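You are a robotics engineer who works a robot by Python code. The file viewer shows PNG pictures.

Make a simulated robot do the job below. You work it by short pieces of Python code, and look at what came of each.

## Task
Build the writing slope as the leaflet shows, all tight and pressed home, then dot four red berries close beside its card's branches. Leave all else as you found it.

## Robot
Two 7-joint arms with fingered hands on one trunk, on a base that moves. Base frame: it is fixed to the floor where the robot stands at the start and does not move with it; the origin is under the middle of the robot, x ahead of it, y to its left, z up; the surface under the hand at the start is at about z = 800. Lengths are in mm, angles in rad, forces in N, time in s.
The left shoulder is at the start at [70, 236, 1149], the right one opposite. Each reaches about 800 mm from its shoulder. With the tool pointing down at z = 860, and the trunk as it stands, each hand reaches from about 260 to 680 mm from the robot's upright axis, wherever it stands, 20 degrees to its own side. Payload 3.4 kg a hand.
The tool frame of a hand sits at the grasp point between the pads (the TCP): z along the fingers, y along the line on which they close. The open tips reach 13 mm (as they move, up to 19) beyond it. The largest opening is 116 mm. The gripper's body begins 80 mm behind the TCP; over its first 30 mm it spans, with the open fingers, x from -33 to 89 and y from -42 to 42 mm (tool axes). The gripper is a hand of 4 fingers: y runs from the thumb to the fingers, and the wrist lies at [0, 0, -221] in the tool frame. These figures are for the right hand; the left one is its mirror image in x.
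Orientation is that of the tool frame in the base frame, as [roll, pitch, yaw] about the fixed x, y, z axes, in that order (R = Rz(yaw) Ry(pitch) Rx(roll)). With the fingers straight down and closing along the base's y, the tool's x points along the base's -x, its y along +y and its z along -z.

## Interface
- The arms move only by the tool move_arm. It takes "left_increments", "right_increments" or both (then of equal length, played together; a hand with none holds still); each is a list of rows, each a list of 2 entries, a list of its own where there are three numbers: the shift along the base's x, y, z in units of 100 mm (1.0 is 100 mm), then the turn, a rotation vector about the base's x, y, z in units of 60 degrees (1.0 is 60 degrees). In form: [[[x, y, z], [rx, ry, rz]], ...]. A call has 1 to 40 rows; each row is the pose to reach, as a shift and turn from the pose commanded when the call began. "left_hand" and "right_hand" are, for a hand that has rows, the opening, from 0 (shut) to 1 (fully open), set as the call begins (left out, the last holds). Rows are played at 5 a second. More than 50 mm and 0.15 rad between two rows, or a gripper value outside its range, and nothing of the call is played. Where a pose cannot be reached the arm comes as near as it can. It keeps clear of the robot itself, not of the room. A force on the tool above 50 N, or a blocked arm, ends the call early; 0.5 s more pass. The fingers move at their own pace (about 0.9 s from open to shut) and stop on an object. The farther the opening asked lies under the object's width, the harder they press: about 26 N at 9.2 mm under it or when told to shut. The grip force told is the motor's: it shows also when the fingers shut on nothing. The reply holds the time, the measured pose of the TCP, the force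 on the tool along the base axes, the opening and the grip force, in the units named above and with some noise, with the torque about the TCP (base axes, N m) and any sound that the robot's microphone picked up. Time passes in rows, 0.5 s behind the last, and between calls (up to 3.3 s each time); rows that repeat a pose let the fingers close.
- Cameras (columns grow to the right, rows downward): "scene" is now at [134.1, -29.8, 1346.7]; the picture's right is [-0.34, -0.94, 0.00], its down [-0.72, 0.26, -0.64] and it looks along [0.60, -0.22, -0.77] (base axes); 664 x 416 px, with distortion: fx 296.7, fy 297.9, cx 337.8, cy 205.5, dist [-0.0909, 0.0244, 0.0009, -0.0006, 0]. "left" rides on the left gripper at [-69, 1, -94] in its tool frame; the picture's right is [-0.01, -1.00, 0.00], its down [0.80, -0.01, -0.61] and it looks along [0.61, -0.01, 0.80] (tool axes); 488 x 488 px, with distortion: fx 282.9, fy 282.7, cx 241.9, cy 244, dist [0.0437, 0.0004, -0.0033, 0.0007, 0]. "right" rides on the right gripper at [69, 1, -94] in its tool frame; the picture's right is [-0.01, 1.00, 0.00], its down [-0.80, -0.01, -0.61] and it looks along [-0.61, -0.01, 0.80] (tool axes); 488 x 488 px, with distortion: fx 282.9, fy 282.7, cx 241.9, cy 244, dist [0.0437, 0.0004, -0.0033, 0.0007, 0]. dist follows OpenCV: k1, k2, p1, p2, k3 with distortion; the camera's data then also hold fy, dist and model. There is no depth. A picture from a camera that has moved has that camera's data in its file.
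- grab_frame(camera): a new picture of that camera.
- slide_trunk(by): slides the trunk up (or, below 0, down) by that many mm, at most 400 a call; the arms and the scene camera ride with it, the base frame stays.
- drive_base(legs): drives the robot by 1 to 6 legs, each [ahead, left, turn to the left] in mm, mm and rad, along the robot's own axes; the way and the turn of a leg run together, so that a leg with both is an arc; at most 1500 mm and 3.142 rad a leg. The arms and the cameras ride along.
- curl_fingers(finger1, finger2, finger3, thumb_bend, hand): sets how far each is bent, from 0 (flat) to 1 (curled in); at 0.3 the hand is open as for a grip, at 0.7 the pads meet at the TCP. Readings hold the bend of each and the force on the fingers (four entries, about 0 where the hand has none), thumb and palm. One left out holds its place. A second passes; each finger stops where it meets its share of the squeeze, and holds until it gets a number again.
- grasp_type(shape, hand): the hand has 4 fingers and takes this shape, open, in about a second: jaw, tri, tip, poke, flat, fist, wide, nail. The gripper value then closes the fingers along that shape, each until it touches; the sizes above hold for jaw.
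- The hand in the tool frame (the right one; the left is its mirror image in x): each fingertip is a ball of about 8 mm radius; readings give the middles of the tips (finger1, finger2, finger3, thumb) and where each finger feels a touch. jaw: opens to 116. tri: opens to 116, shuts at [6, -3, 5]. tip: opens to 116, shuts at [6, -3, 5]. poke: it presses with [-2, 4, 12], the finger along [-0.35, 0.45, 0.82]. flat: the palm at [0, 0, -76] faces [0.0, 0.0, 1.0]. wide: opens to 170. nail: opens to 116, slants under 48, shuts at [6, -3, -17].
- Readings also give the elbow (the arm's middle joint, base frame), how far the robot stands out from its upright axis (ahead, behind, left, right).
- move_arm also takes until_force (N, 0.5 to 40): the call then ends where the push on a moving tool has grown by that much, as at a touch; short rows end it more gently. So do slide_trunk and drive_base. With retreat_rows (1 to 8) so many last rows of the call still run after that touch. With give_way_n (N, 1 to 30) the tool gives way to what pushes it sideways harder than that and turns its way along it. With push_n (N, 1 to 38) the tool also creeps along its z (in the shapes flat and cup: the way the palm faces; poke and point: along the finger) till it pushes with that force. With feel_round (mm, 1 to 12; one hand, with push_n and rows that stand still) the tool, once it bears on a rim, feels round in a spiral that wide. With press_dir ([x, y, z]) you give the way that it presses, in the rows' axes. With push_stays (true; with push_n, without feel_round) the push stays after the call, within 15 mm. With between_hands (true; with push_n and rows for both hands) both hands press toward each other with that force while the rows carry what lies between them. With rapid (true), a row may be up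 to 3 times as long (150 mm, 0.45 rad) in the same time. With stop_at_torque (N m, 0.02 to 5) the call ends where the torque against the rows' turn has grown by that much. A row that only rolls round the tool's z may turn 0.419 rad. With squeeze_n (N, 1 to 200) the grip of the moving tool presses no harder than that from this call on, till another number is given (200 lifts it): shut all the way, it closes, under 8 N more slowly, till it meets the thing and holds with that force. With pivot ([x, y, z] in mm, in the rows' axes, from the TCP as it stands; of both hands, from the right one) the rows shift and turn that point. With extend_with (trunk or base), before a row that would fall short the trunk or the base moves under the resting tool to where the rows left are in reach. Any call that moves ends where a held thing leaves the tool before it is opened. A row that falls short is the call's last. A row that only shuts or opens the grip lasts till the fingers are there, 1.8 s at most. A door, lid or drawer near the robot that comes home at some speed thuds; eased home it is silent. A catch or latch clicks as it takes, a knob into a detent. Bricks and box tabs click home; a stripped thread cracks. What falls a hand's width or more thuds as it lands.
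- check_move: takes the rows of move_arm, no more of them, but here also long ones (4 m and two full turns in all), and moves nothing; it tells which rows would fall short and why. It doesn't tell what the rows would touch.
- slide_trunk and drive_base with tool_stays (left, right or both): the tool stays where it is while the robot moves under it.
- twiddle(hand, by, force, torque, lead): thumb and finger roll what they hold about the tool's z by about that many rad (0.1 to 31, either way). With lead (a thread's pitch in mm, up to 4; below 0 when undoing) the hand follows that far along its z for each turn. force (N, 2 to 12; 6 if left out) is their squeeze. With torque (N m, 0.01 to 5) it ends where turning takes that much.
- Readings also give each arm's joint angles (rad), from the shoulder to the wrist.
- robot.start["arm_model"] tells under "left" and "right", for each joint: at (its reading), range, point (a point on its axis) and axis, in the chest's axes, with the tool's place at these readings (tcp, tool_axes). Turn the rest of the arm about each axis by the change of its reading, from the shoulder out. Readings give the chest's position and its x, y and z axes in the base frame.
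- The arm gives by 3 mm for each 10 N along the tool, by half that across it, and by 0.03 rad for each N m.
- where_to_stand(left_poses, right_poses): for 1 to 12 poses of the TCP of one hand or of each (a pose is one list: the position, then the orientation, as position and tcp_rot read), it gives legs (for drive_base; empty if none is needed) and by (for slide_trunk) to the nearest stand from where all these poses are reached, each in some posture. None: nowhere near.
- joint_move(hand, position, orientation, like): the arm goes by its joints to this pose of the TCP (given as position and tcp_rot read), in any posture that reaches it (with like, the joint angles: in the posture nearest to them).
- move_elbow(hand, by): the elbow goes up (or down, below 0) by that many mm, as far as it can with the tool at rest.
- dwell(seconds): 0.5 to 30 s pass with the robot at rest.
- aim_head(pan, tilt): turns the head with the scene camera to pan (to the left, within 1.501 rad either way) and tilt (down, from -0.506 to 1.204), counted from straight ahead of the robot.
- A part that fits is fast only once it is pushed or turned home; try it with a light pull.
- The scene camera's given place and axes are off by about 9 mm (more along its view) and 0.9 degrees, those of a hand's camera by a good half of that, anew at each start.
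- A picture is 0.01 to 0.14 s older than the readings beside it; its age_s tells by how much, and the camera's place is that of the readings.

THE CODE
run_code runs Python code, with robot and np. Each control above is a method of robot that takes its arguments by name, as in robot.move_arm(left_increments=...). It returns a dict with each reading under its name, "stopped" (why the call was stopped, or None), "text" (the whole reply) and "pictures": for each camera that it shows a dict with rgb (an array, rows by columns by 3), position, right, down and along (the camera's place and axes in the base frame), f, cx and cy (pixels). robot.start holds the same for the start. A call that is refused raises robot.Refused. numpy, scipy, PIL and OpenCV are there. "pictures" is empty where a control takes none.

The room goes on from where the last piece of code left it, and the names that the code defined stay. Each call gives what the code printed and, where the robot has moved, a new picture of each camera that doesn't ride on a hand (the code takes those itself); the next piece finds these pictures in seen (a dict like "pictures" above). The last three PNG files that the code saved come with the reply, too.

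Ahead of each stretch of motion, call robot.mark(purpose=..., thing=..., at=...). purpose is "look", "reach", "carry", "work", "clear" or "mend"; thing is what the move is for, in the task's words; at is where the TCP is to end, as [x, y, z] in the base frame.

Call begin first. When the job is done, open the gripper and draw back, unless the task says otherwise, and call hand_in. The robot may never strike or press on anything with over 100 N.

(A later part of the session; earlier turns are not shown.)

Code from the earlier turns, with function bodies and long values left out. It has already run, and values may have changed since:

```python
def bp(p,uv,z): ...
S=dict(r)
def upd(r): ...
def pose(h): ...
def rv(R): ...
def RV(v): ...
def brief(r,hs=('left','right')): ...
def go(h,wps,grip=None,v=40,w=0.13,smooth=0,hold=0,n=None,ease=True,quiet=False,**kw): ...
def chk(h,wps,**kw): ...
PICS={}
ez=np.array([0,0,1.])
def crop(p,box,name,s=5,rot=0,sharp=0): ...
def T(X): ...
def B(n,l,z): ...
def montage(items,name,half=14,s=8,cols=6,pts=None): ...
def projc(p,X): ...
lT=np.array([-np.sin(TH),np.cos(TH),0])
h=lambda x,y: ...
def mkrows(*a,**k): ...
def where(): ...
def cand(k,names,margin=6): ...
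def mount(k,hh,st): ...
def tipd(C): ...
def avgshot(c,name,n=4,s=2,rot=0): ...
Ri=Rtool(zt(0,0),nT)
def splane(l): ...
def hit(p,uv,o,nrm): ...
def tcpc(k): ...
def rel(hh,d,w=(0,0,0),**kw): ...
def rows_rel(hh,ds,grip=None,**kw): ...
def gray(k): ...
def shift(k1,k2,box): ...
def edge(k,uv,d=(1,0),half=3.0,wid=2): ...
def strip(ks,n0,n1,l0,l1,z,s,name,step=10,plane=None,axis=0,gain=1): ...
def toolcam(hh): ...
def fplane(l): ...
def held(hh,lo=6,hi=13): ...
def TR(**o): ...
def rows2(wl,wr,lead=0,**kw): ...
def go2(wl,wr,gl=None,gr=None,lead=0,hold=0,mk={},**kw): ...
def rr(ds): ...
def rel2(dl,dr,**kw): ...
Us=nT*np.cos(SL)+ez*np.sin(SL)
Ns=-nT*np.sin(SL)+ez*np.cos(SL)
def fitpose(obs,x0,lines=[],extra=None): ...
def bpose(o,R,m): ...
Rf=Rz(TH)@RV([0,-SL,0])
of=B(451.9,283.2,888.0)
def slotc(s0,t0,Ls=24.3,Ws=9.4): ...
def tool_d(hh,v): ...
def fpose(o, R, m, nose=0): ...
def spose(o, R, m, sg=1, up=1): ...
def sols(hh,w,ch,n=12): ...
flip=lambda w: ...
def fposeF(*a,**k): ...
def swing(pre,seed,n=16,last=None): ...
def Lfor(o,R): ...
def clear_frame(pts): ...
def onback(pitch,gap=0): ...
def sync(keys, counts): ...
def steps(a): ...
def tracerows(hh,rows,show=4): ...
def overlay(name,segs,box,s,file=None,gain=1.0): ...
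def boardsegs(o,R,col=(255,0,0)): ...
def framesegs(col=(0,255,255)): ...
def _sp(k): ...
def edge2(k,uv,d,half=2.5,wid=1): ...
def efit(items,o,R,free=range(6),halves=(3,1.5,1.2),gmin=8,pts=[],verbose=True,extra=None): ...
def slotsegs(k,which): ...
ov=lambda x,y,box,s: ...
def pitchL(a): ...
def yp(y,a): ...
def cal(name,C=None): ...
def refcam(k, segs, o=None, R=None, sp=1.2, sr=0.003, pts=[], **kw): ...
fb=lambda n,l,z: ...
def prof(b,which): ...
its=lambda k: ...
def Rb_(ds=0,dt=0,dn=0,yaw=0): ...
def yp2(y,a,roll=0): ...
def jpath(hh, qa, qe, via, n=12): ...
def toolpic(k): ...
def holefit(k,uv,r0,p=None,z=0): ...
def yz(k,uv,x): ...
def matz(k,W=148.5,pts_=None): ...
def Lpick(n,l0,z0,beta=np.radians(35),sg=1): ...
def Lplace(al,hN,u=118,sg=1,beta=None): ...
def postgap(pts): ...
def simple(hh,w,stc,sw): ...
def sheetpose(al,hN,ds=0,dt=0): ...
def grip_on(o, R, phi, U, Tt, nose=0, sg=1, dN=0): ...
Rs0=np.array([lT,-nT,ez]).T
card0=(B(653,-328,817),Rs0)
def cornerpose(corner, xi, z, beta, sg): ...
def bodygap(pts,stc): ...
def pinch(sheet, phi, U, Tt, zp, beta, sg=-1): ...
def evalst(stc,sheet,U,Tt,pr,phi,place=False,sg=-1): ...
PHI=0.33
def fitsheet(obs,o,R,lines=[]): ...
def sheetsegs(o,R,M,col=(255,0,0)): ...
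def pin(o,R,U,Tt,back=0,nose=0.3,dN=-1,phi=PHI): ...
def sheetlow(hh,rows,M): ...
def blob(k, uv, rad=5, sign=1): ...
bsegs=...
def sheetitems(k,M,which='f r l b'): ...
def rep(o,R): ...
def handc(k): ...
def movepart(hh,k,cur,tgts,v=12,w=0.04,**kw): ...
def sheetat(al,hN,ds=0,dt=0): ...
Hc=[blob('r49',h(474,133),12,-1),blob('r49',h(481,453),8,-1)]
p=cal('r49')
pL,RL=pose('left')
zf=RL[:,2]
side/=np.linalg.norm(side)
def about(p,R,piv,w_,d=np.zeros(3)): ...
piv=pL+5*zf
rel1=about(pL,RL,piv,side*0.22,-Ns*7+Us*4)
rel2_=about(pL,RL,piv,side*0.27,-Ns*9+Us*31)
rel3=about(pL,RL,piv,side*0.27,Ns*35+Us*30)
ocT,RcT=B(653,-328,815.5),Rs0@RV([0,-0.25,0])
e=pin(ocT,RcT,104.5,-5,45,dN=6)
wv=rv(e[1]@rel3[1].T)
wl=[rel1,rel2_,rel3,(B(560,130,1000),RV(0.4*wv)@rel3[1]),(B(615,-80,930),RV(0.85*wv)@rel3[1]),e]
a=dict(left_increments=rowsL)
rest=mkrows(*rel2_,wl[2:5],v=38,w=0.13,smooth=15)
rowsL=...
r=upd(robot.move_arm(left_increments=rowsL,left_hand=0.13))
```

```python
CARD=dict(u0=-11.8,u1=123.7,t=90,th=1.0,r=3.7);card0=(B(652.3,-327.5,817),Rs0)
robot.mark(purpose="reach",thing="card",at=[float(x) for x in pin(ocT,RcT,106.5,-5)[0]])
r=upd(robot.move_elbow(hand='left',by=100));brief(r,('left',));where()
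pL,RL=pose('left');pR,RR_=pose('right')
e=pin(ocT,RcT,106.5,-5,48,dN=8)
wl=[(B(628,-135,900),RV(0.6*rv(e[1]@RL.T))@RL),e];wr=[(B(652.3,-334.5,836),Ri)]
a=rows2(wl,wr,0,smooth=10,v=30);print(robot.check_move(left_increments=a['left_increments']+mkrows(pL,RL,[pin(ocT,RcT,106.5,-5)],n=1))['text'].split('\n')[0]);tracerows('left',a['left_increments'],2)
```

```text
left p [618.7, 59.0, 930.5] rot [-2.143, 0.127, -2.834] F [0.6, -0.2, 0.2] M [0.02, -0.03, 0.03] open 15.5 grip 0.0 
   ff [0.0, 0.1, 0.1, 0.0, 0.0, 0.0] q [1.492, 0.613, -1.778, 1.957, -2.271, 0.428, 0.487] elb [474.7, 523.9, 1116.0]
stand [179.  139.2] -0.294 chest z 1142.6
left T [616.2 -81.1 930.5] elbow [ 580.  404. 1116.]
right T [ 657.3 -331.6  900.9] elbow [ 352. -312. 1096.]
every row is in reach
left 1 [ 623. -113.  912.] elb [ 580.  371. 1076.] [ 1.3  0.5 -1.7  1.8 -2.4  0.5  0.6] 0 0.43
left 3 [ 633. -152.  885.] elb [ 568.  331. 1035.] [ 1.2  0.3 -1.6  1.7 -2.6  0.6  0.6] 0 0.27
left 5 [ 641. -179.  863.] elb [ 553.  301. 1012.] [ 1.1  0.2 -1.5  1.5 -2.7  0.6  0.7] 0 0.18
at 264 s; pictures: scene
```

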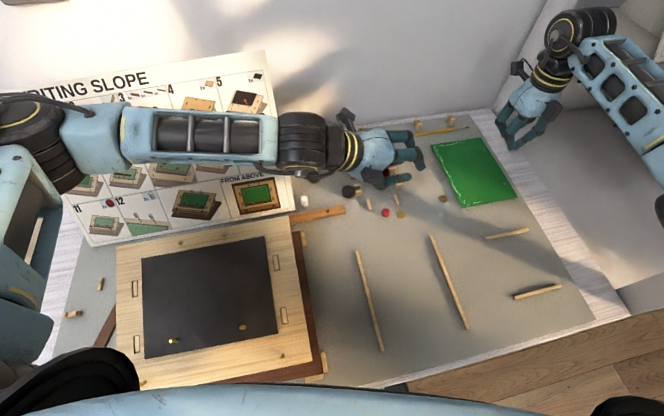

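```python
wr=[(B(652.3,-336,836),Ri)]
r=go2(wl,wr,gl=0.21,mk=dict(smooth=10,v=30))
if r and not r['stopped']:
    robot.mark(purpose="work",thing="card (tip its edge up)",at=[float(x) for x in B(652.3,-336,825)])
    r=rows_rel('right',[(0,0,-z) for z in(3,5.5,7.5,9,10.2,11.2,12)],until_force=2.5)
avgshot('scene','s60');avgshot('left','l50');avgshot('right','r50')
```

```text
left p [660.7, -30.8, 861.7] rot [-2.112, 0.083, -2.602] F [-0.4, -0.2, 0.3] M [0.03, -0.03, -0.02] open 23.8 grip 0.1 
   ff [0.0, 0.0, 0.0, 0.0, 0.0, 0.1] q [1.138, 0.218, -1.597, 1.522, -2.721, 0.567, 0.78] elb [479.0, 419.6, 1028.4]
right p [711.6, -180.5, 835.3] rot [-3.141, 0.002, 0.22] F [0.7, 0.6, 0.2] M [0.02, 0.01, -0.01] open 0.1 grip 26.4 
   ff [0.1, 0.0, 0.1, 0.1, 0.0, 0.1] q [1.215, 0.651, -1.187, 1.014, -1.895, 1.555, -1.552] elb [405.9, -227.1, 1072.8]
  > left joints allow a turn about the tool's z of: [4.363, -2.618]
  > right joints allow a turn about the tool's z of: [4.712, -1.396]
stand [179.  139.2] -0.294 chest z 1144.4
left T [ 637.  -178.1  861.7] elbow [ 561.  302. 1028.]
right T [ 653.1 -335.4  835.3] elbow [ 345. -312. 1073.]
STOPPED: stopped in row 6 (right hand): the force on the tool changed by as much as was asked; the commanded pose now lies on the row's line, as far along as the tool got
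right p [711.9, -180.8, 828.7] rot [-3.141, 0.002, 0.22] F [0.0, -0.3, 1.6] M [0.0, 0.0, 0.04] open 0.1 grip 26.0 
   ff [0.0, 0.0, 0.0, 0.1, 0.0, 0.0] q [1.206, 0.641, -1.192, 0.993, -1.897, 1.539, -1.559] elb [407.4, -224.6, 1073.2]
  > right joints allow a turn about the tool's z of: [4.712, -1.396]
  > stopped in row 6 (right hand): the force on the tool changed by as much as was asked; the commanded pose now lies on the row's line, as far along as the tool got
   T [ 653.3 -335.7  828.7] F(T) [-0.1 -0.3  1.6] M(T) [0.   0.   0.04]
at 268 s; pictures: scene, s60.png, l50.png, r50.png
```

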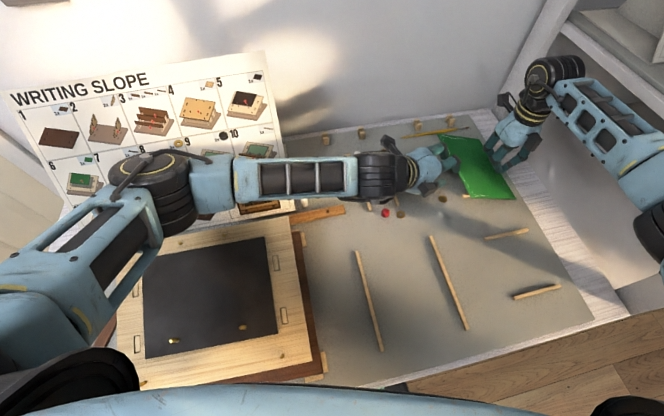

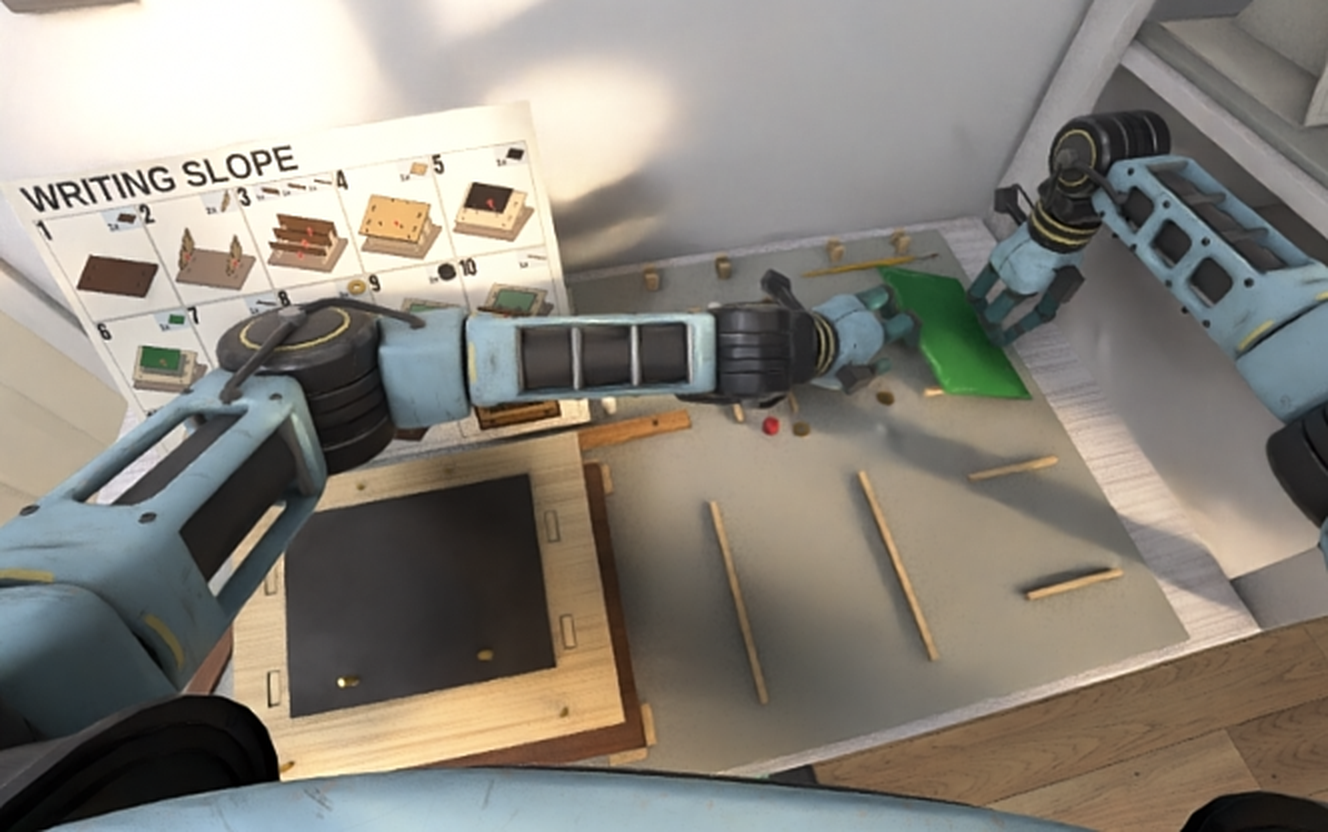

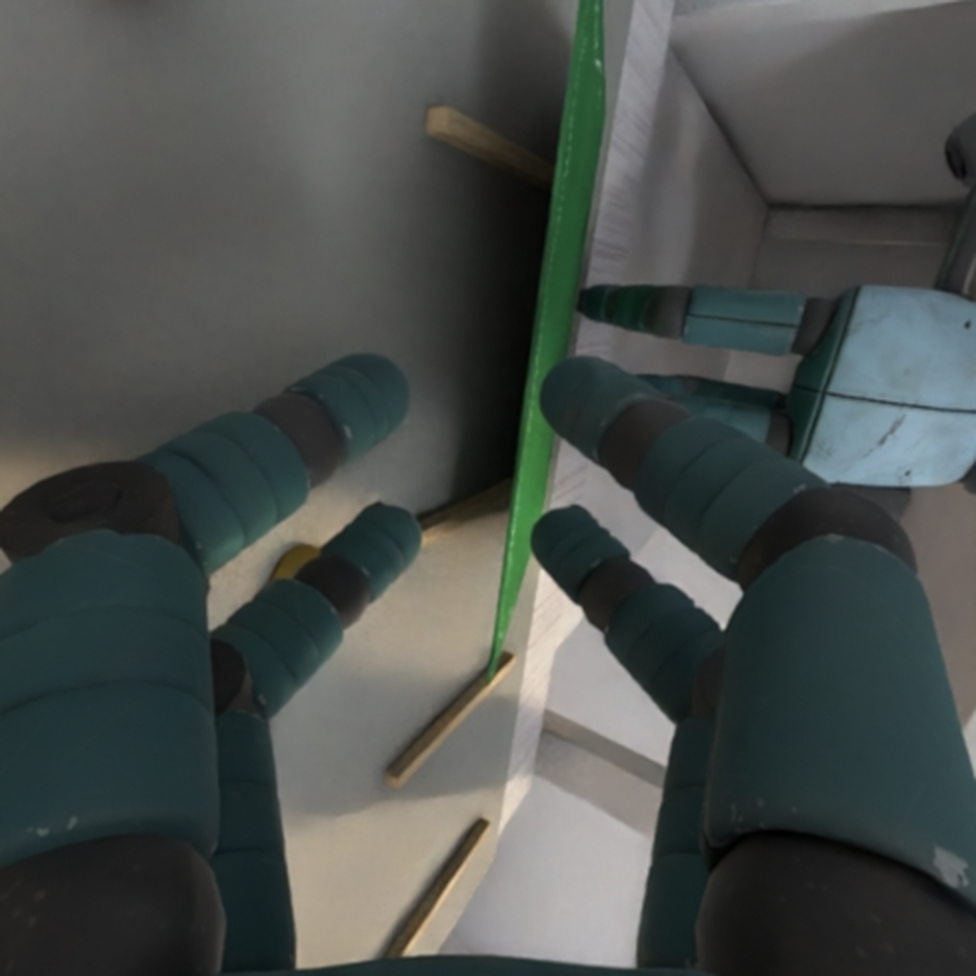

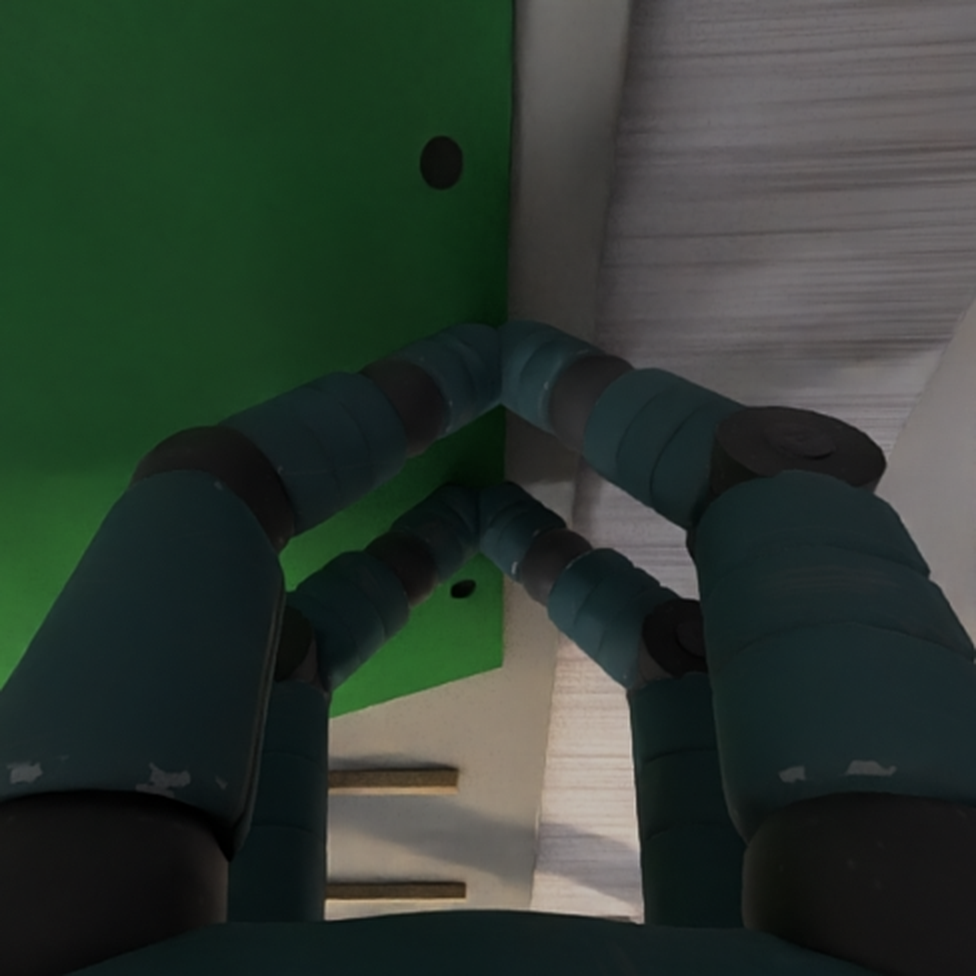

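```python
u0,u1,tt=CARD['u0'],CARD['u1'],CARD['t']
oc,Rc_=fitsheet([('s60',h(878,267),(u1,-tt,0)),('s60',h(944,394),(u1,tt,0)),('s60',h(1031,399),(u0,tt,0)),('l50',h(490,683),(u1,tt,0)),('l50',h(607,95),(u0,-tt,0)),('r50',h(441,162),(0,-50,0)),('r50',h(463,589),(0,50,0)),('r50',h(502,666),(u0,tt,0))],ocT,RcT,[('l50',h(581,5),(u1,tt,0),(u1,-tt,0)),('r50',h(340,714),(u0,tt,0),(u1,tt,0))])
print(T(oc).round(1),rv(Rs0.T@Rc_).round(3),[T(oc+Rc_@np.array(m)).round(1) for m in[(u1,tt,0),(u1,-tt,0),(u0,0,0)]])
pL,RL=pose('left');dL=pL-tcpc('l50')[0];print(dL.round(1))
nz=0.56-(-rv(Rs0.T@Rc_)[1])*np.cos(PHI);print(nz)
wl=[pin(oc,Rc_,106.5,-5,34,nose=nz,dN=0),pin(oc,Rc_,106.5,-5,0,nose=nz,dN=-0.5)];wl=[(p+dL*0.7,R) for p,R in wl]
print([T(w[0]).round() for w in wl],T(pL).round());chk('left',wl,v=15,smooth=8);tracerows('left',mkrows(pL,RL,wl,v=15),2)
overlay('l50',sheetsegs(oc,Rc_,CARD),(100,0,400,400),2.5,'ov1.png',1.3);
```

```text
res [-2.7  0.1 -1.3  0.3  0.8 -1.3 -0.3  2.6 -0.2 10.1  0.2 -0.8 -0.1 -0.2  0.3 -0.  -0.4  0. ]
[ 653.3 -327.2  815.6] [ 0.004 -0.321 -0.005] [array([ 563.9, -209.5,  855.1]), array([ 743.9, -210.2,  854.2]), array([ 653.2, -338.4,  811.9])]
[-0.4 -0.9  0.4]
0.25588165343779806
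[array([ 646., -192.,  862.]), array([ 657., -223.,  852.])] [ 637. -178.  862.]
5 rows: every row is in reach
left fingertips at the last pose, as now bent (base frame): [[704.0, -52.0, 835.0], [672.0, -72.0, 831.0], [681.0, -92.0, 865.0], [712.0, -73.0, 868.0]]
left 1 [ 647. -195.  861.] elb [ 558.  279. 1033.] [ 1.2  0.1 -1.6  1.4 -2.6  0.6  0.7] 0 0.24
left 3 [ 655. -218.  853.] elb [ 549.  254. 1032.] [ 1.1  0.  -1.6  1.2 -2.6  0.5  0.6] 0 0.29
left 4 [ 657. -223.  852.] elb [ 546.  248. 1031.] [ 1.1  0.  -1.6  1.2 -2.6  0.5  0.6] 0 0.3
at 268 s; pictures: scene, ov1.png
```

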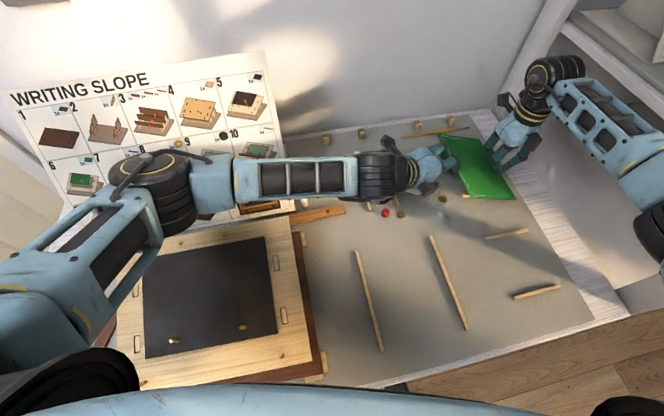

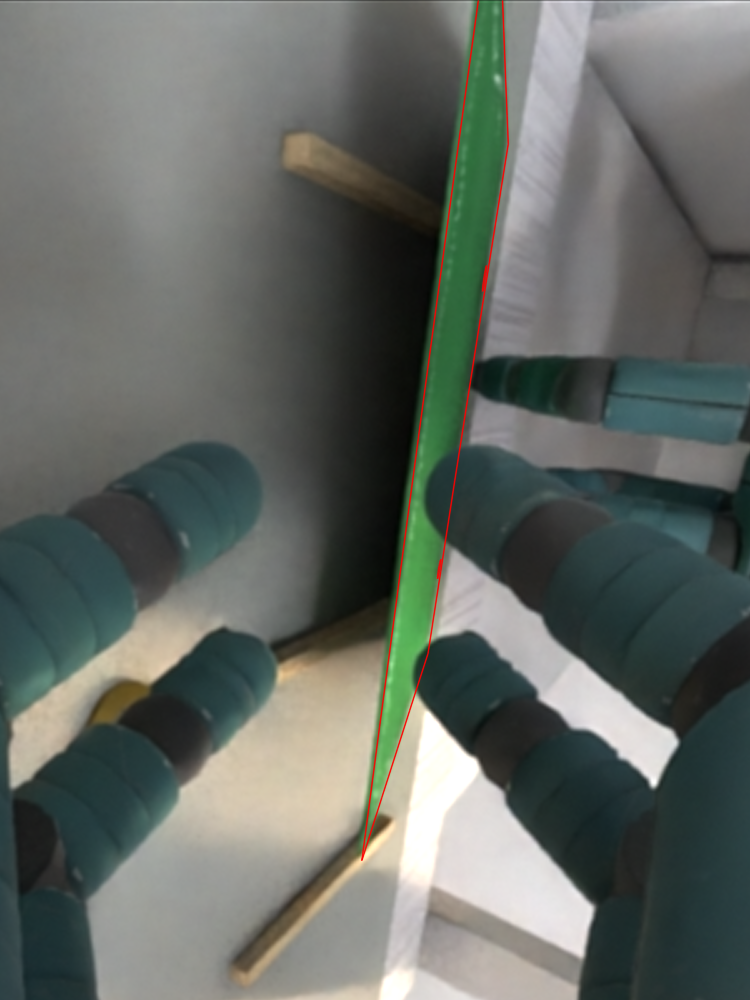

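```python
robot.mark(purpose="reach",thing="card",at=[float(x) for x in wl[-1][0]])
r=go('left',wl,v=15,smooth=8)
avgshot('left','l51')
p=toolpic('l51');u=projc(p,np.array([[0,0,0.]]))[0]
a_=np.asarray(PICS['l51']['rgb'],float)[228:236].mean(0);g=np.where((a_[:,1]-a_[:,0]>30)&(a_[:,1]-a_[:,2]>30))[0];print(u,g.min(),g.max())
if not r['stopped'] and 215<g.min()<255:
    r=rows_rel('left',[(0,0,0)]*6,grip=0,squeeze_n=200);print(S['left_fingertips'])
    if held('left'):
        robot.mark(purpose="carry",thing="card",at=[float(x) for x in pin(*sheetpose(0.3,12),106,-5,nose=0)[0]])
        r=rel2([(0,0,0),(0,0,3),(0,1,10),(0,2,22),(0,3,36),(0,4,50),(0,5,60),(0,5,65),(0,5,65)],[(0,-1,8),(0,-2,25),(0,-2,45),(0,0,62),(0,2,74),(0,4,82),(0,5,86),(0,5,88),(0,5,88)],right_hand=0.5)
        avgshot('scene','s61');avgshot('left','l52');avgshot('right','r51')
```

```text
left p [690.3, -69.3, 850.3] rot [-2.134, 0.097, -2.602] F [-0.8, 0.4, 0.1] M [0.0, 0.03, -0.02] open 23.8 grip 0.1 
   ff [0.0, 0.0, 0.0, 0.0, 0.0, 0.1] q [1.183, 0.023, -1.635, 1.216, -2.58, 0.478, 0.675] elb [477.7, 368.9, 1036.2]
  > left joints allow a turn about the tool's z of: [4.538, -2.269]
[237.574 244.256] 237 266
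left p [690.7, -69.6, 850.1] rot [-2.131, 0.101, -2.604] F [0.4, -2.3, 1.8] M [-0.01, -0.08, -0.09] open 0.0 grip 26.1 
   ff [22.2, 22.7, 19.8, 0.1, 25.8, 0.0] q [1.18, 0.023, -1.634, 1.215, -2.588, 0.476, 0.677] elb [477.4, 366.2, 1036.2]
  > left_mean force: [0.25, -0.46, -0.21]
  > left_touch: [[-18.8, 3.3, 2.7], [18.8, 2.6, 2.8], [19.3, 1.7, 4.6], [-18.2, 1.7, 5.0]]
  > right_mean force: [-0.07, -0.44, 1.83]
  > left joints allow a turn about the tool's z of: [4.538, -2.269]
   T [ 657.5 -222.6  850.1] F(T) [-0.1 -2.3  1.8] M(T) [-0.03 -0.08 -0.09]
[[-19.9, 7.0, 3.5], [19.9, 6.6, 4.4], [18.8, -3.8, 3.6], [-17.6, -4.5, 4.5]]
left p [689.3, -64.4, 915.1] rot [-2.134, 0.097, -2.604] F [0.0, 0.1, -0.2] M [0.01, -0.01, 0.03] open 0.0 grip 26.0 
   ff [24.0, 23.0, 22.3, 0.0, 24.4, 0.1] q [1.325, 0.084, -1.613, 1.372, -2.449, 0.586, 0.67] elb [494.6, 381.8, 1074.5]
right p [710.4, -176.6, 916.4] rot [-3.14, 0.0, 0.229] F [0.4, 0.0, 0.5] M [0.0, -0.02, 0.02] open 86.0 grip 0.1 
   ff [0.0, 0.1, 0.0, 0.0, 0.0, 0.1] q [1.344, 0.679, -1.157, 1.089, -1.855, 1.719, -1.518] elb [408.4, -232.8, 1100.7]
  > left_touch: [[-18.7, 2.8, 2.7], [18.8, 2.3, 3.0], [19.2, 1.6, 4.5], [-17.6, 1.3, 4.4]]
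  > left joints allow a turn about the tool's z of: [4.887, -2.793]
  > right joints allow a turn about the tool's z of: [4.712, -1.396]
left T [ 657.3 -217.2  915.1] F(T) [ 0.   0.1 -0.2] M(T) [ 0.01 -0.01  0.03]
right T [ 652.8 -331.3  916.4] F(T) [ 0.4 -0.1  0.5] M(T) [-0.   -0.02  0.02]
at 274 s; pictures: scene, s61.png, l52.png, r51.png
```

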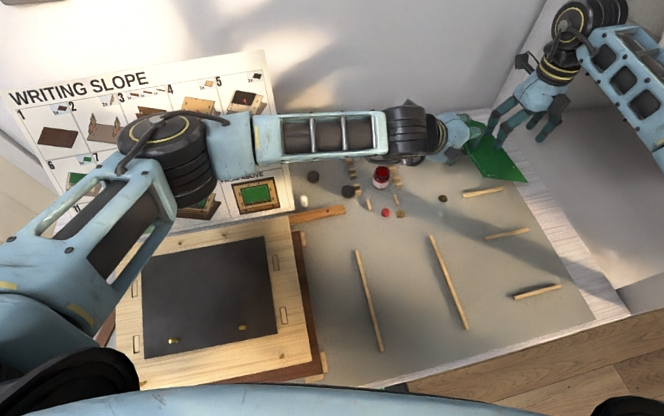

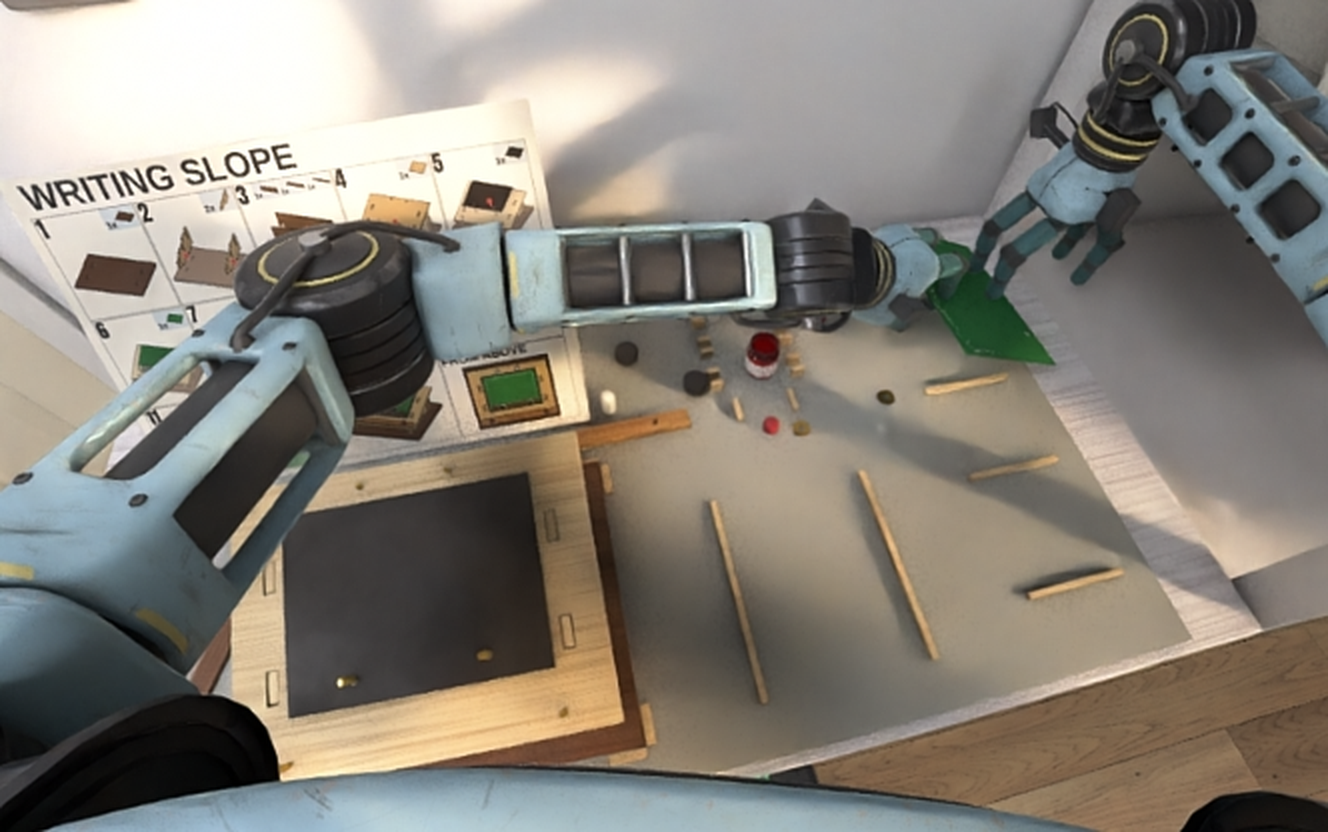

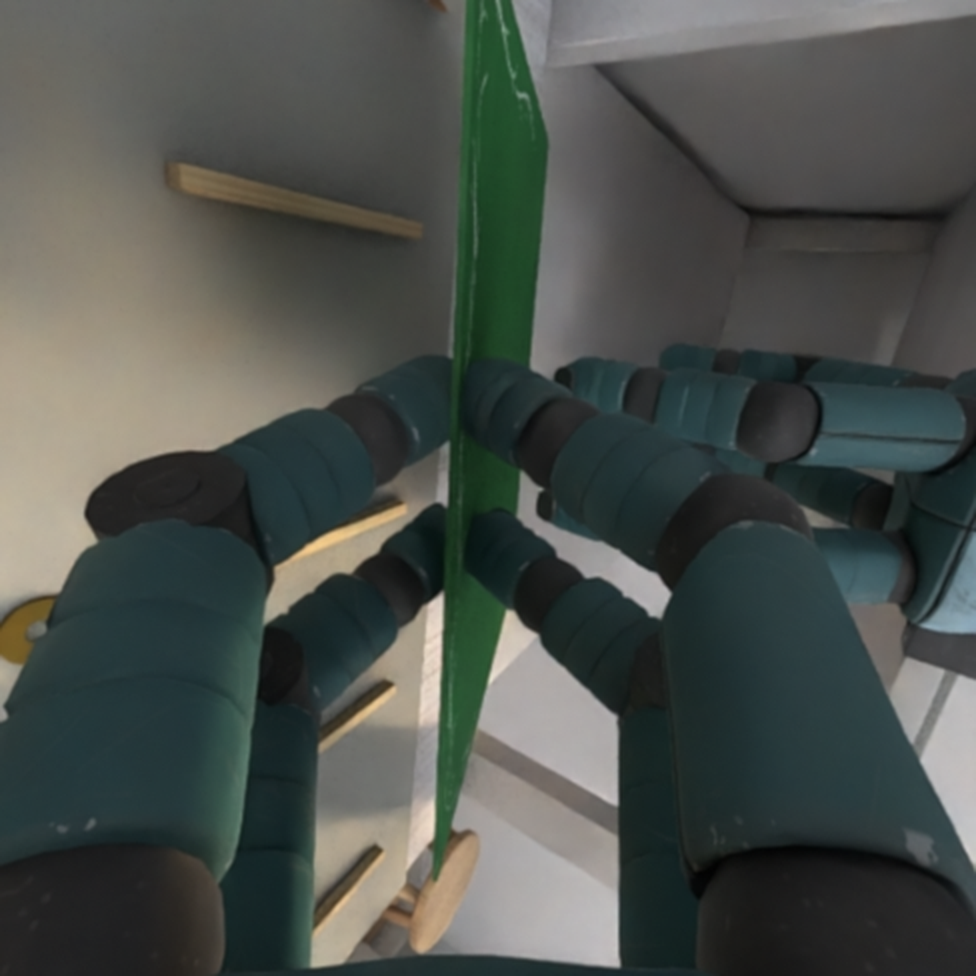

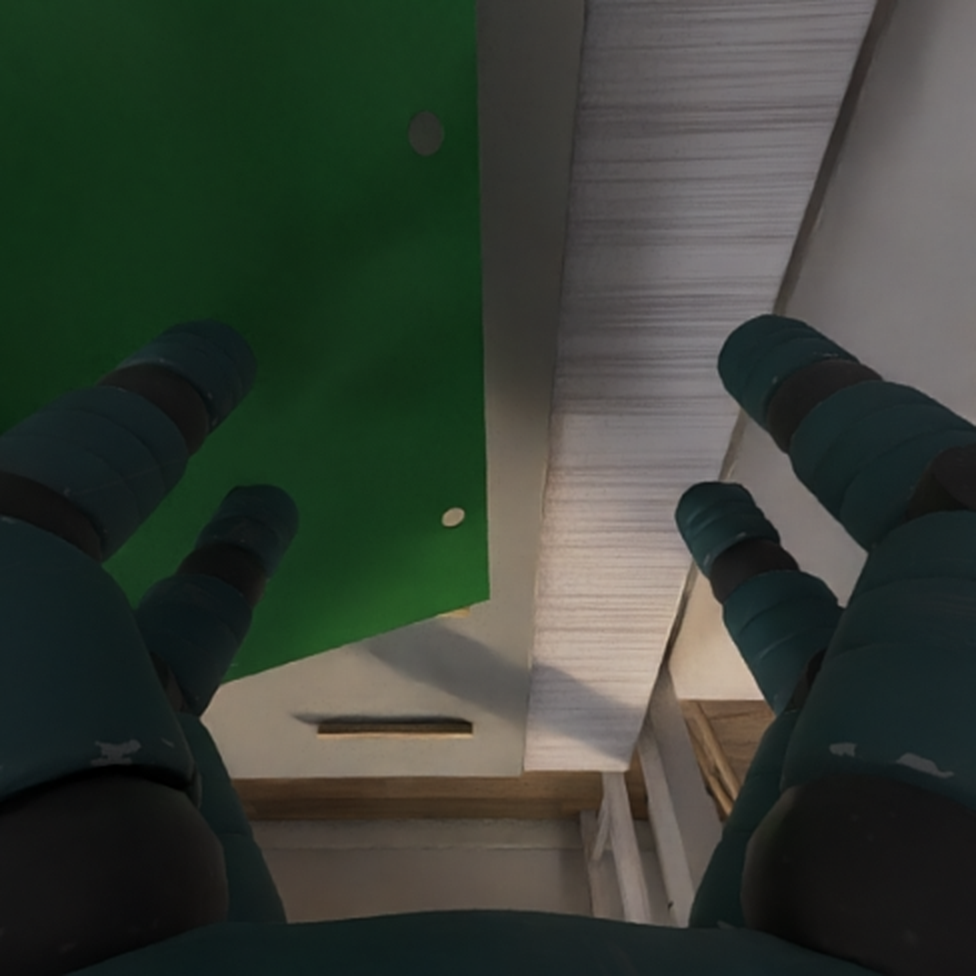

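```python
pL,RL=pose('left')
oc,Rc_=fitsheet([('s61',h(964,353),(u1,tt,0)),('s61',h(1056,365),(u0,tt,0)),('l52',h(434,882),(u1,tt,0)),('l52',h(548,142),(u0,-tt,0)),('r51',h(426,133),(0,-50,-0.3)),('r51',h(453,517),(0,50,-0.3)),('r51',h(490,599),(u0,tt,0))],oc+ez*45,Rc_@RV([0,-0.1,0]),
  [('l52',h(467,5),(u1,tt,-1),(u1,-tt,-1)),('l52',h(535,300),(u0,tt,0),(u0,-tt,0)),('r51',h(475,5),(u0,tt,0),(u0,-tt,0)),('r51',h(235,680),(u0,tt,0),(u1,tt,0))])
pc,Rc=tcpc('l52');print((pL-pc).round(1));pm=(pL+pc)/2
oH,RH=RL.T@(oc-pm),RL.T@Rc_;print(oH.round(1),RH.round(3),'tcp in sheet',(Rc_.T@(pm-oc)).round(1))
eL=Lfor(*sheetpose(0.22,52));wv=rv(eL[1]@RL.T);print(T(eL[0]).round(),T(eL[1][:,2]).round(2),np.linalg.norm(wv))
wl=[(pL+B(-10,50,45),RV(0.07*wv)@RL),(B(590,50,1010),RV(0.45*wv)@RL),(B(520,220,1010),RV(0.88*wv)@RL),eL]
rowsL=mkrows(pL,RL,wl,smooth=20,v=30,w=0.09)
a=dict(left_increments=rowsL);steps(a);print(robot.check_move(**a)['text'].split('\n')[0]);tracerows('left',rowsL,4);print(sheetlow('left',rowsL,CARD))
```

```text
res [ 0.7 -0.4 -0.5 -0.4  0.2  4.6  0.4 -1.7  0.2  0.6  0.1 -0.1  0.2 -1.4  0.4  0.3 -1.  -0.5]
[ 0.3  1.  -0.2]
[ 38.1 -17.  100.6] [[-0.319  0.948 -0.012]
 [ 0.17   0.045 -0.984]
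 [-0.932 -0.316 -0.176]] tcp in sheet [108.9  -3.5   1.4]
[492. 280. 979.] [-0.74 -0.32 -0.59] 1.590205093068752
left_increments 21 max step 29.799999999999997 0.089
every row is in reach
left 3 [ 638. -131.  968.] elb [ 588.  357. 1119.] [ 1.5  0.4 -1.6  1.7 -2.   0.5  0.3] 0 0.76
left 7 [608. -18. 994.] elb [ 561.  463. 1124.] [ 1.5  0.9 -1.6  2.  -1.2  0.6 -0.7] 0 0.53
left 11 [ 575.   86. 1010.] elb [ 519.  524. 1117.] [ 1.3  1.1 -1.3  2.  -0.8  1.  -1.2] 0 0.48
left 15 [ 539.  175. 1010.] elb [ 493.  550. 1121.] [ 1.3  1.2 -1.3  2.  -0.7  1.4 -1.6] 0 0.5
left 19 [497. 269. 984.] elb [ 460.  575. 1127.] [ 1.2  1.4 -1.3  2.1 -0.7  1.7 -1.9] 0 0.31
left 20 [492. 280. 979.] elb [ 455.  578. 1128.] [ 1.2  1.4 -1.3  2.1 -0.7  1.7 -1.9] 0 0.29
[(873, None), (893, None), (909, None), (916, None), (923, None), (929, None), (935, None), (942, None), (948, None), (954, None), (957, 105), (956, 106), (955, 106), (955, 76), (954, 77), (953, 69), (953, 72), (950, 72), (939, 62), (926, 53), (920, 49)]
at 274 s; pictures: scene
```

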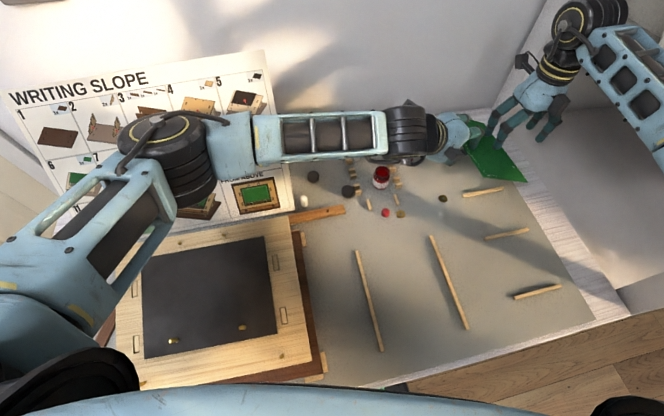

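```python
wl[0]=(pL+B(-12,70,38),RV(0.08*wv)@RL)
rowsL=mkrows(pL,RL,wl,smooth=20,v=30,w=0.09);pR,RR_=pose('right')
rowsR=mkrows(pR,RR_,[(pR+B(-20,0,35),RR_)],n=3);rowsR+=[rowsR[-1]]*(len(rowsL)-3)
a=dict(left_increments=rowsL,right_increments=rowsR);c=robot.check_move(**a)['text']
if 'every row' in c:
    r=upd(robot.move_arm(**a));brief(r);where()
    avgshot('scene','s62',n=6);avgshot('left','l53')
    refcam('s62',bsegs[:3],pts=[(h(552,526),(40,-110,0)),(h(568,632),(-40,-110,0))],halves=(2.5,1.2))
    pL,RL=pose('left');oc,Rc_=pL+RL@oH,RL@RH
    overlay('s62',sheetsegs(oc,Rc_,CARD)+boardsegs(of,Rf,(0,255,255)),(90,200,340,400),5,'ov1.png')
else:print(c)
```

```text
left p [417.8, 383.4, 981.6] rot [-2.205, 0.157, 2.083] F [-0.2, 0.0, 0.3] M [0.01, -0.02, 0.03] open 0.0 grip 26.2 
   ff [25.2, 23.6, 22.9, 0.0, 25.7, 0.1] q [1.257, 1.424, -1.347, 2.077, -0.73, 1.716, -1.941] elb [313.0, 667.0, 1130.2]
right p [691.4, -179.8, 949.7] rot [-3.141, 0.0, 0.229] F [-0.7, -0.5, 0.6] M [0.01, -0.01, 0.01] open 86.0 grip 0.0 
   ff [0.0, 0.0, 0.0, 0.0, 0.0, 0.0] q [1.367, 0.754, -1.133, 1.21, -1.82, 1.789, -1.477] elb [394.8, -249.1, 1111.8]
  > left_touch: [[-19.1, 3.0, 2.8], [18.1, 2.0, 3.0], [19.6, 0.8, 3.8], [-17.8, 1.4, 3.6]]
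  > left joints allow a turn about the tool's z of: [1.047, -4.887]
  > right joints allow a turn about the tool's z of: [4.538, -1.396]
stand [179.  139.2] -0.294 chest z 1146.1
left T [493.1 280.  981.6] elbow [ 455.  580. 1130.]
right T [ 633.5 -330.2  949.7] elbow [ 329. -331. 1112.]
n 29 rms 0.34 per seg [-0.1, -0.0, -0.0]
s62 cam moved [-0.2 -0.  -0.4] [-0.001  0.001  0.003]
at 279 s; pictures: scene, s62.png, l53.png, ov1.png
```

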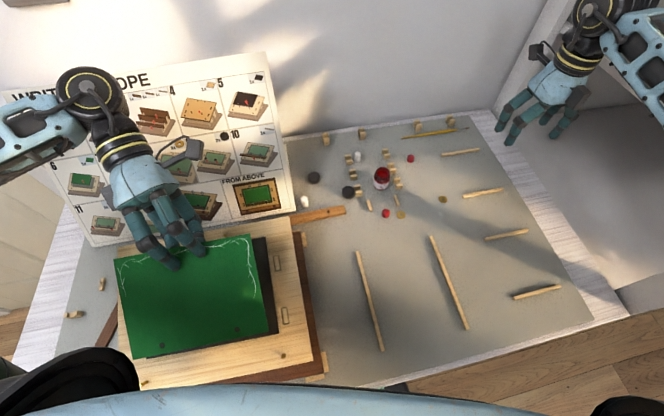

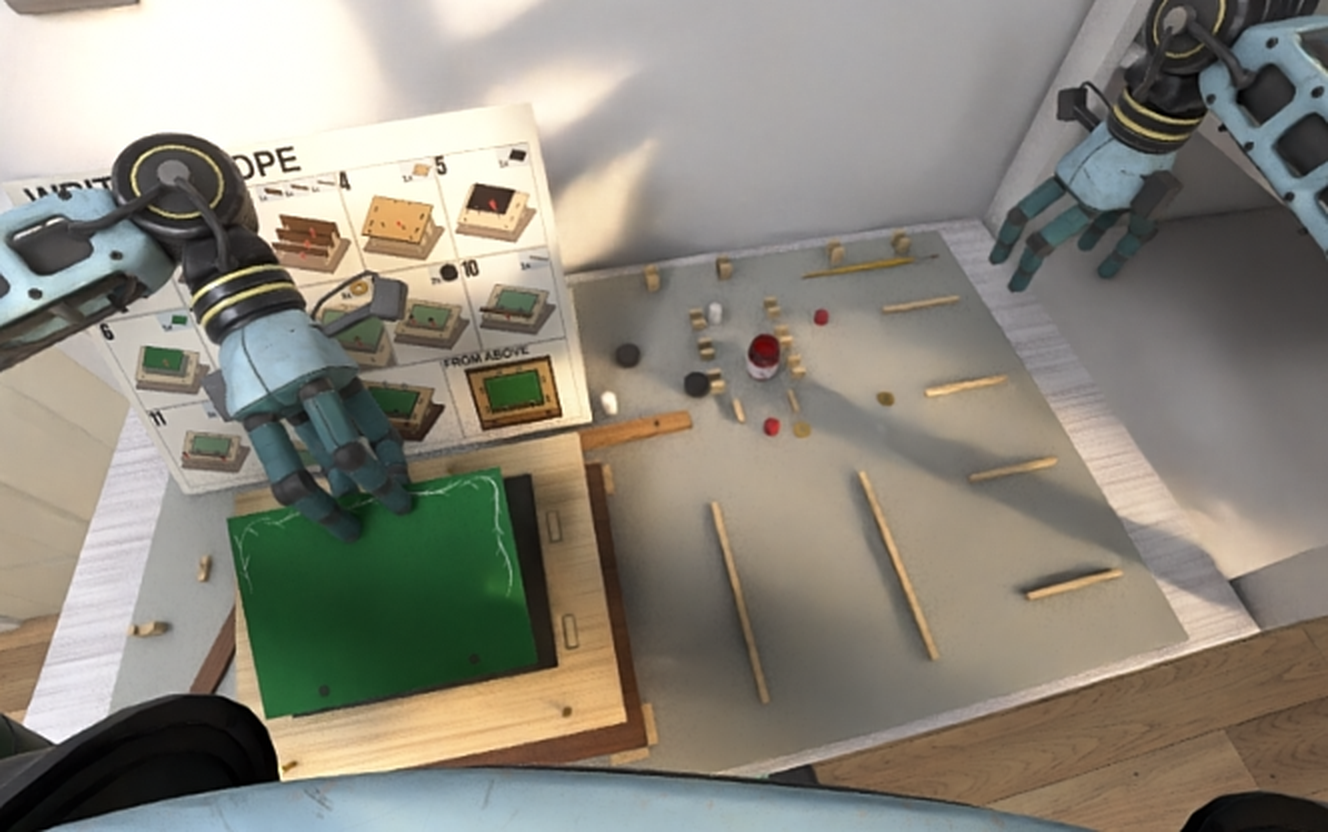

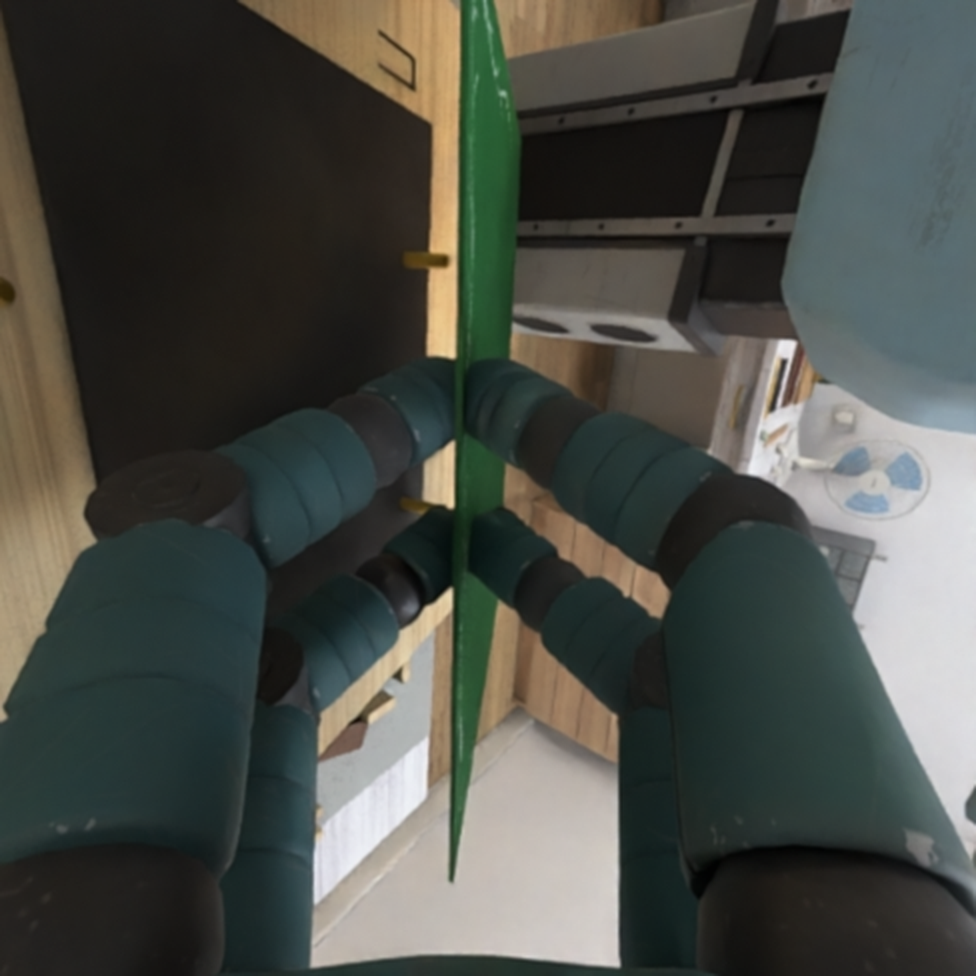

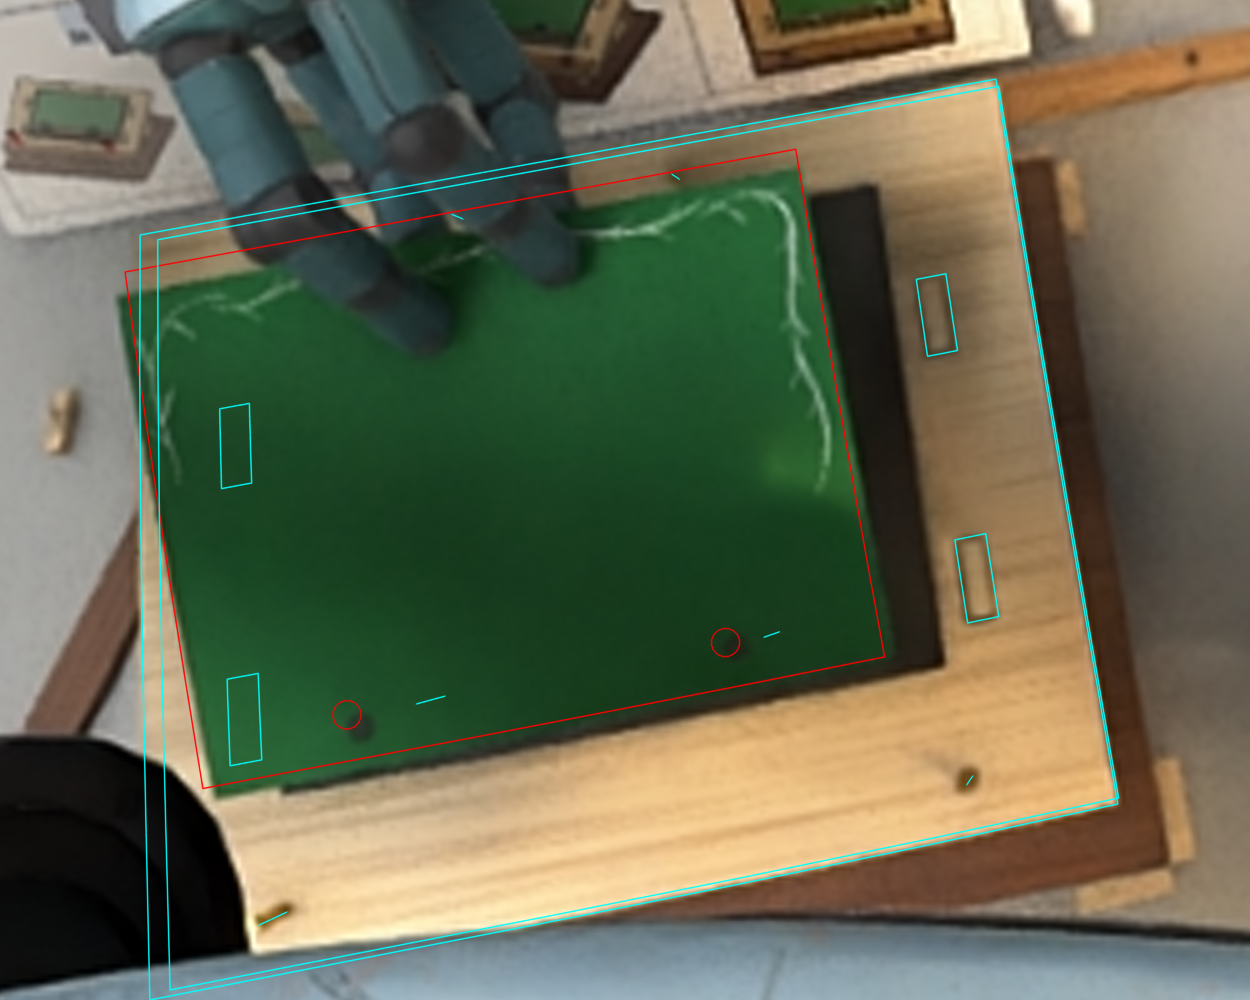

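```python
def blobg(k,uv,rad=4):
    sv=PICS[k]['rgb'];a=np.asarray(sv,float);PICS[k]['rgb']=np.repeat((a[...,1]-0.5*a[...,0]-0.5*a[...,2])[...,None],3,2)
    try:return blob(k,uv,rad,-1)
    finally:PICS[k]['rgb']=sv
b1=(90,200)
refcam('l53',[((-52.15,-114,0),(-52.15,-106,0)),((-50,-105.3,0),(-30,-105.3,0))],pts=[(h(447,261),(-44,-50,18)),(h(405,259),(-44,-50,2)),(h(415,90),(-52.15,-105.3,0)),(h(404,503),(-44,50,2))],halves=(3,1.5),sp=1.5,sr=0.005)
H=[blobg('s62',ov(735,650,b1,5)),blobg('s62',ov(358,726,b1,5))]
for u1 in(121,122,123.7):
    CARD['u1']=u1
    o_,R_=fitsheet([('s62',H[0],(0,-50,-.5)),('s62',H[1],(0,50,-.5)),('s62',ov(800,169,b1,5),(u1,-tt,0)),('s62',ov(118,297,b1,5),(u1,tt,0)),('s62',ov(217,797,b1,5),(u0,tt,0)),('l53',h(451,884),(u1,tt,-.5)),('l53',h(521,142),(u0,-tt,0))],oc,Rc_,[('l53',h(461,5),(u1,tt,-1),(u1,-tt,-1)),('l53',h(512,300),(u0,tt,0),(u0,-tt,0))]);rep(o_,R_)
CARD['u1']=u1=122
cardl=lambda k:[(k,(u1,-35,-1),(u1,-25,-1)),(k,(u1,45,-1),(u1,80,-1)),(k,(u0,-70,0),(u0,-20,0))]
oc,Rc_=efit(sheetitems('s62',CARD)+cardl('l53'),o_,R_,pts=[('s62',H[0],(0,-50,-.5)),('s62',H[1],(0,50,-.5))],halves=(2,1.2),gmin=5);rep(oc,Rc_)
overlay('s62',sheetsegs(oc,Rc_,CARD)+boardsegs(of,Rf,(0,255,255)),(90,200,340,400),5,'ov1.png');overlay('l53',sheetsegs(oc,Rc_,CARD)+boardsegs(of,Rf,(0,255,255)),(100,0,330,460),2.6,'ov2.png');
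```

```text
n 4 rms 0.44 per seg [0.1, 0.8]
l53 cam moved [-1.1  0.7 -0.6] [-0.     0.001 -0.001]
res [-0.3 -1.5 -0.3 -1.8 -0.7 -0.1 -0.  -0.1 -0.4 -0.9  0.2 -2.6 -0.1  0.4  0.1 -0.6]
holes in board [[-42.1, -49.1, 44.6], [-43.5, 50.9, 47.6]] rot [ 0.031 -0.276  0.01 ]
res [-0.2 -1.  -0.2 -1.3 -0.7 -0.4 -0.1 -0.4 -0.2 -0.5  0.2 -2.  -0.2  0.6  0.  -0.6]
holes in board [[-42.8, -49.1, 44.4], [-44.1, 50.8, 47.4]] rot [ 0.031 -0.277  0.009]
res [ 0.1 -0.3  0.1 -0.6 -0.6 -0.8  0.  -1.   0.1  0.1  0.1 -0.8 -0.2  0.7  0.  -0.5]
holes in board [[-43.8, -49.3, 44.0], [-45.0, 50.7, 47.0]] rot [ 0.032 -0.279  0.008]
n 75 rms 0.48 per seg [0.3, -1.0, 0.5, -0.3, 0.1, -0.1, -0.1]
holes in board [[-43.1, -49.5, 44.3], [-45.2, 50.5, 47.1]] rot [ 0.031 -0.275  0.017]
at 279 s; pictures: ov1.png, ov2.png
```

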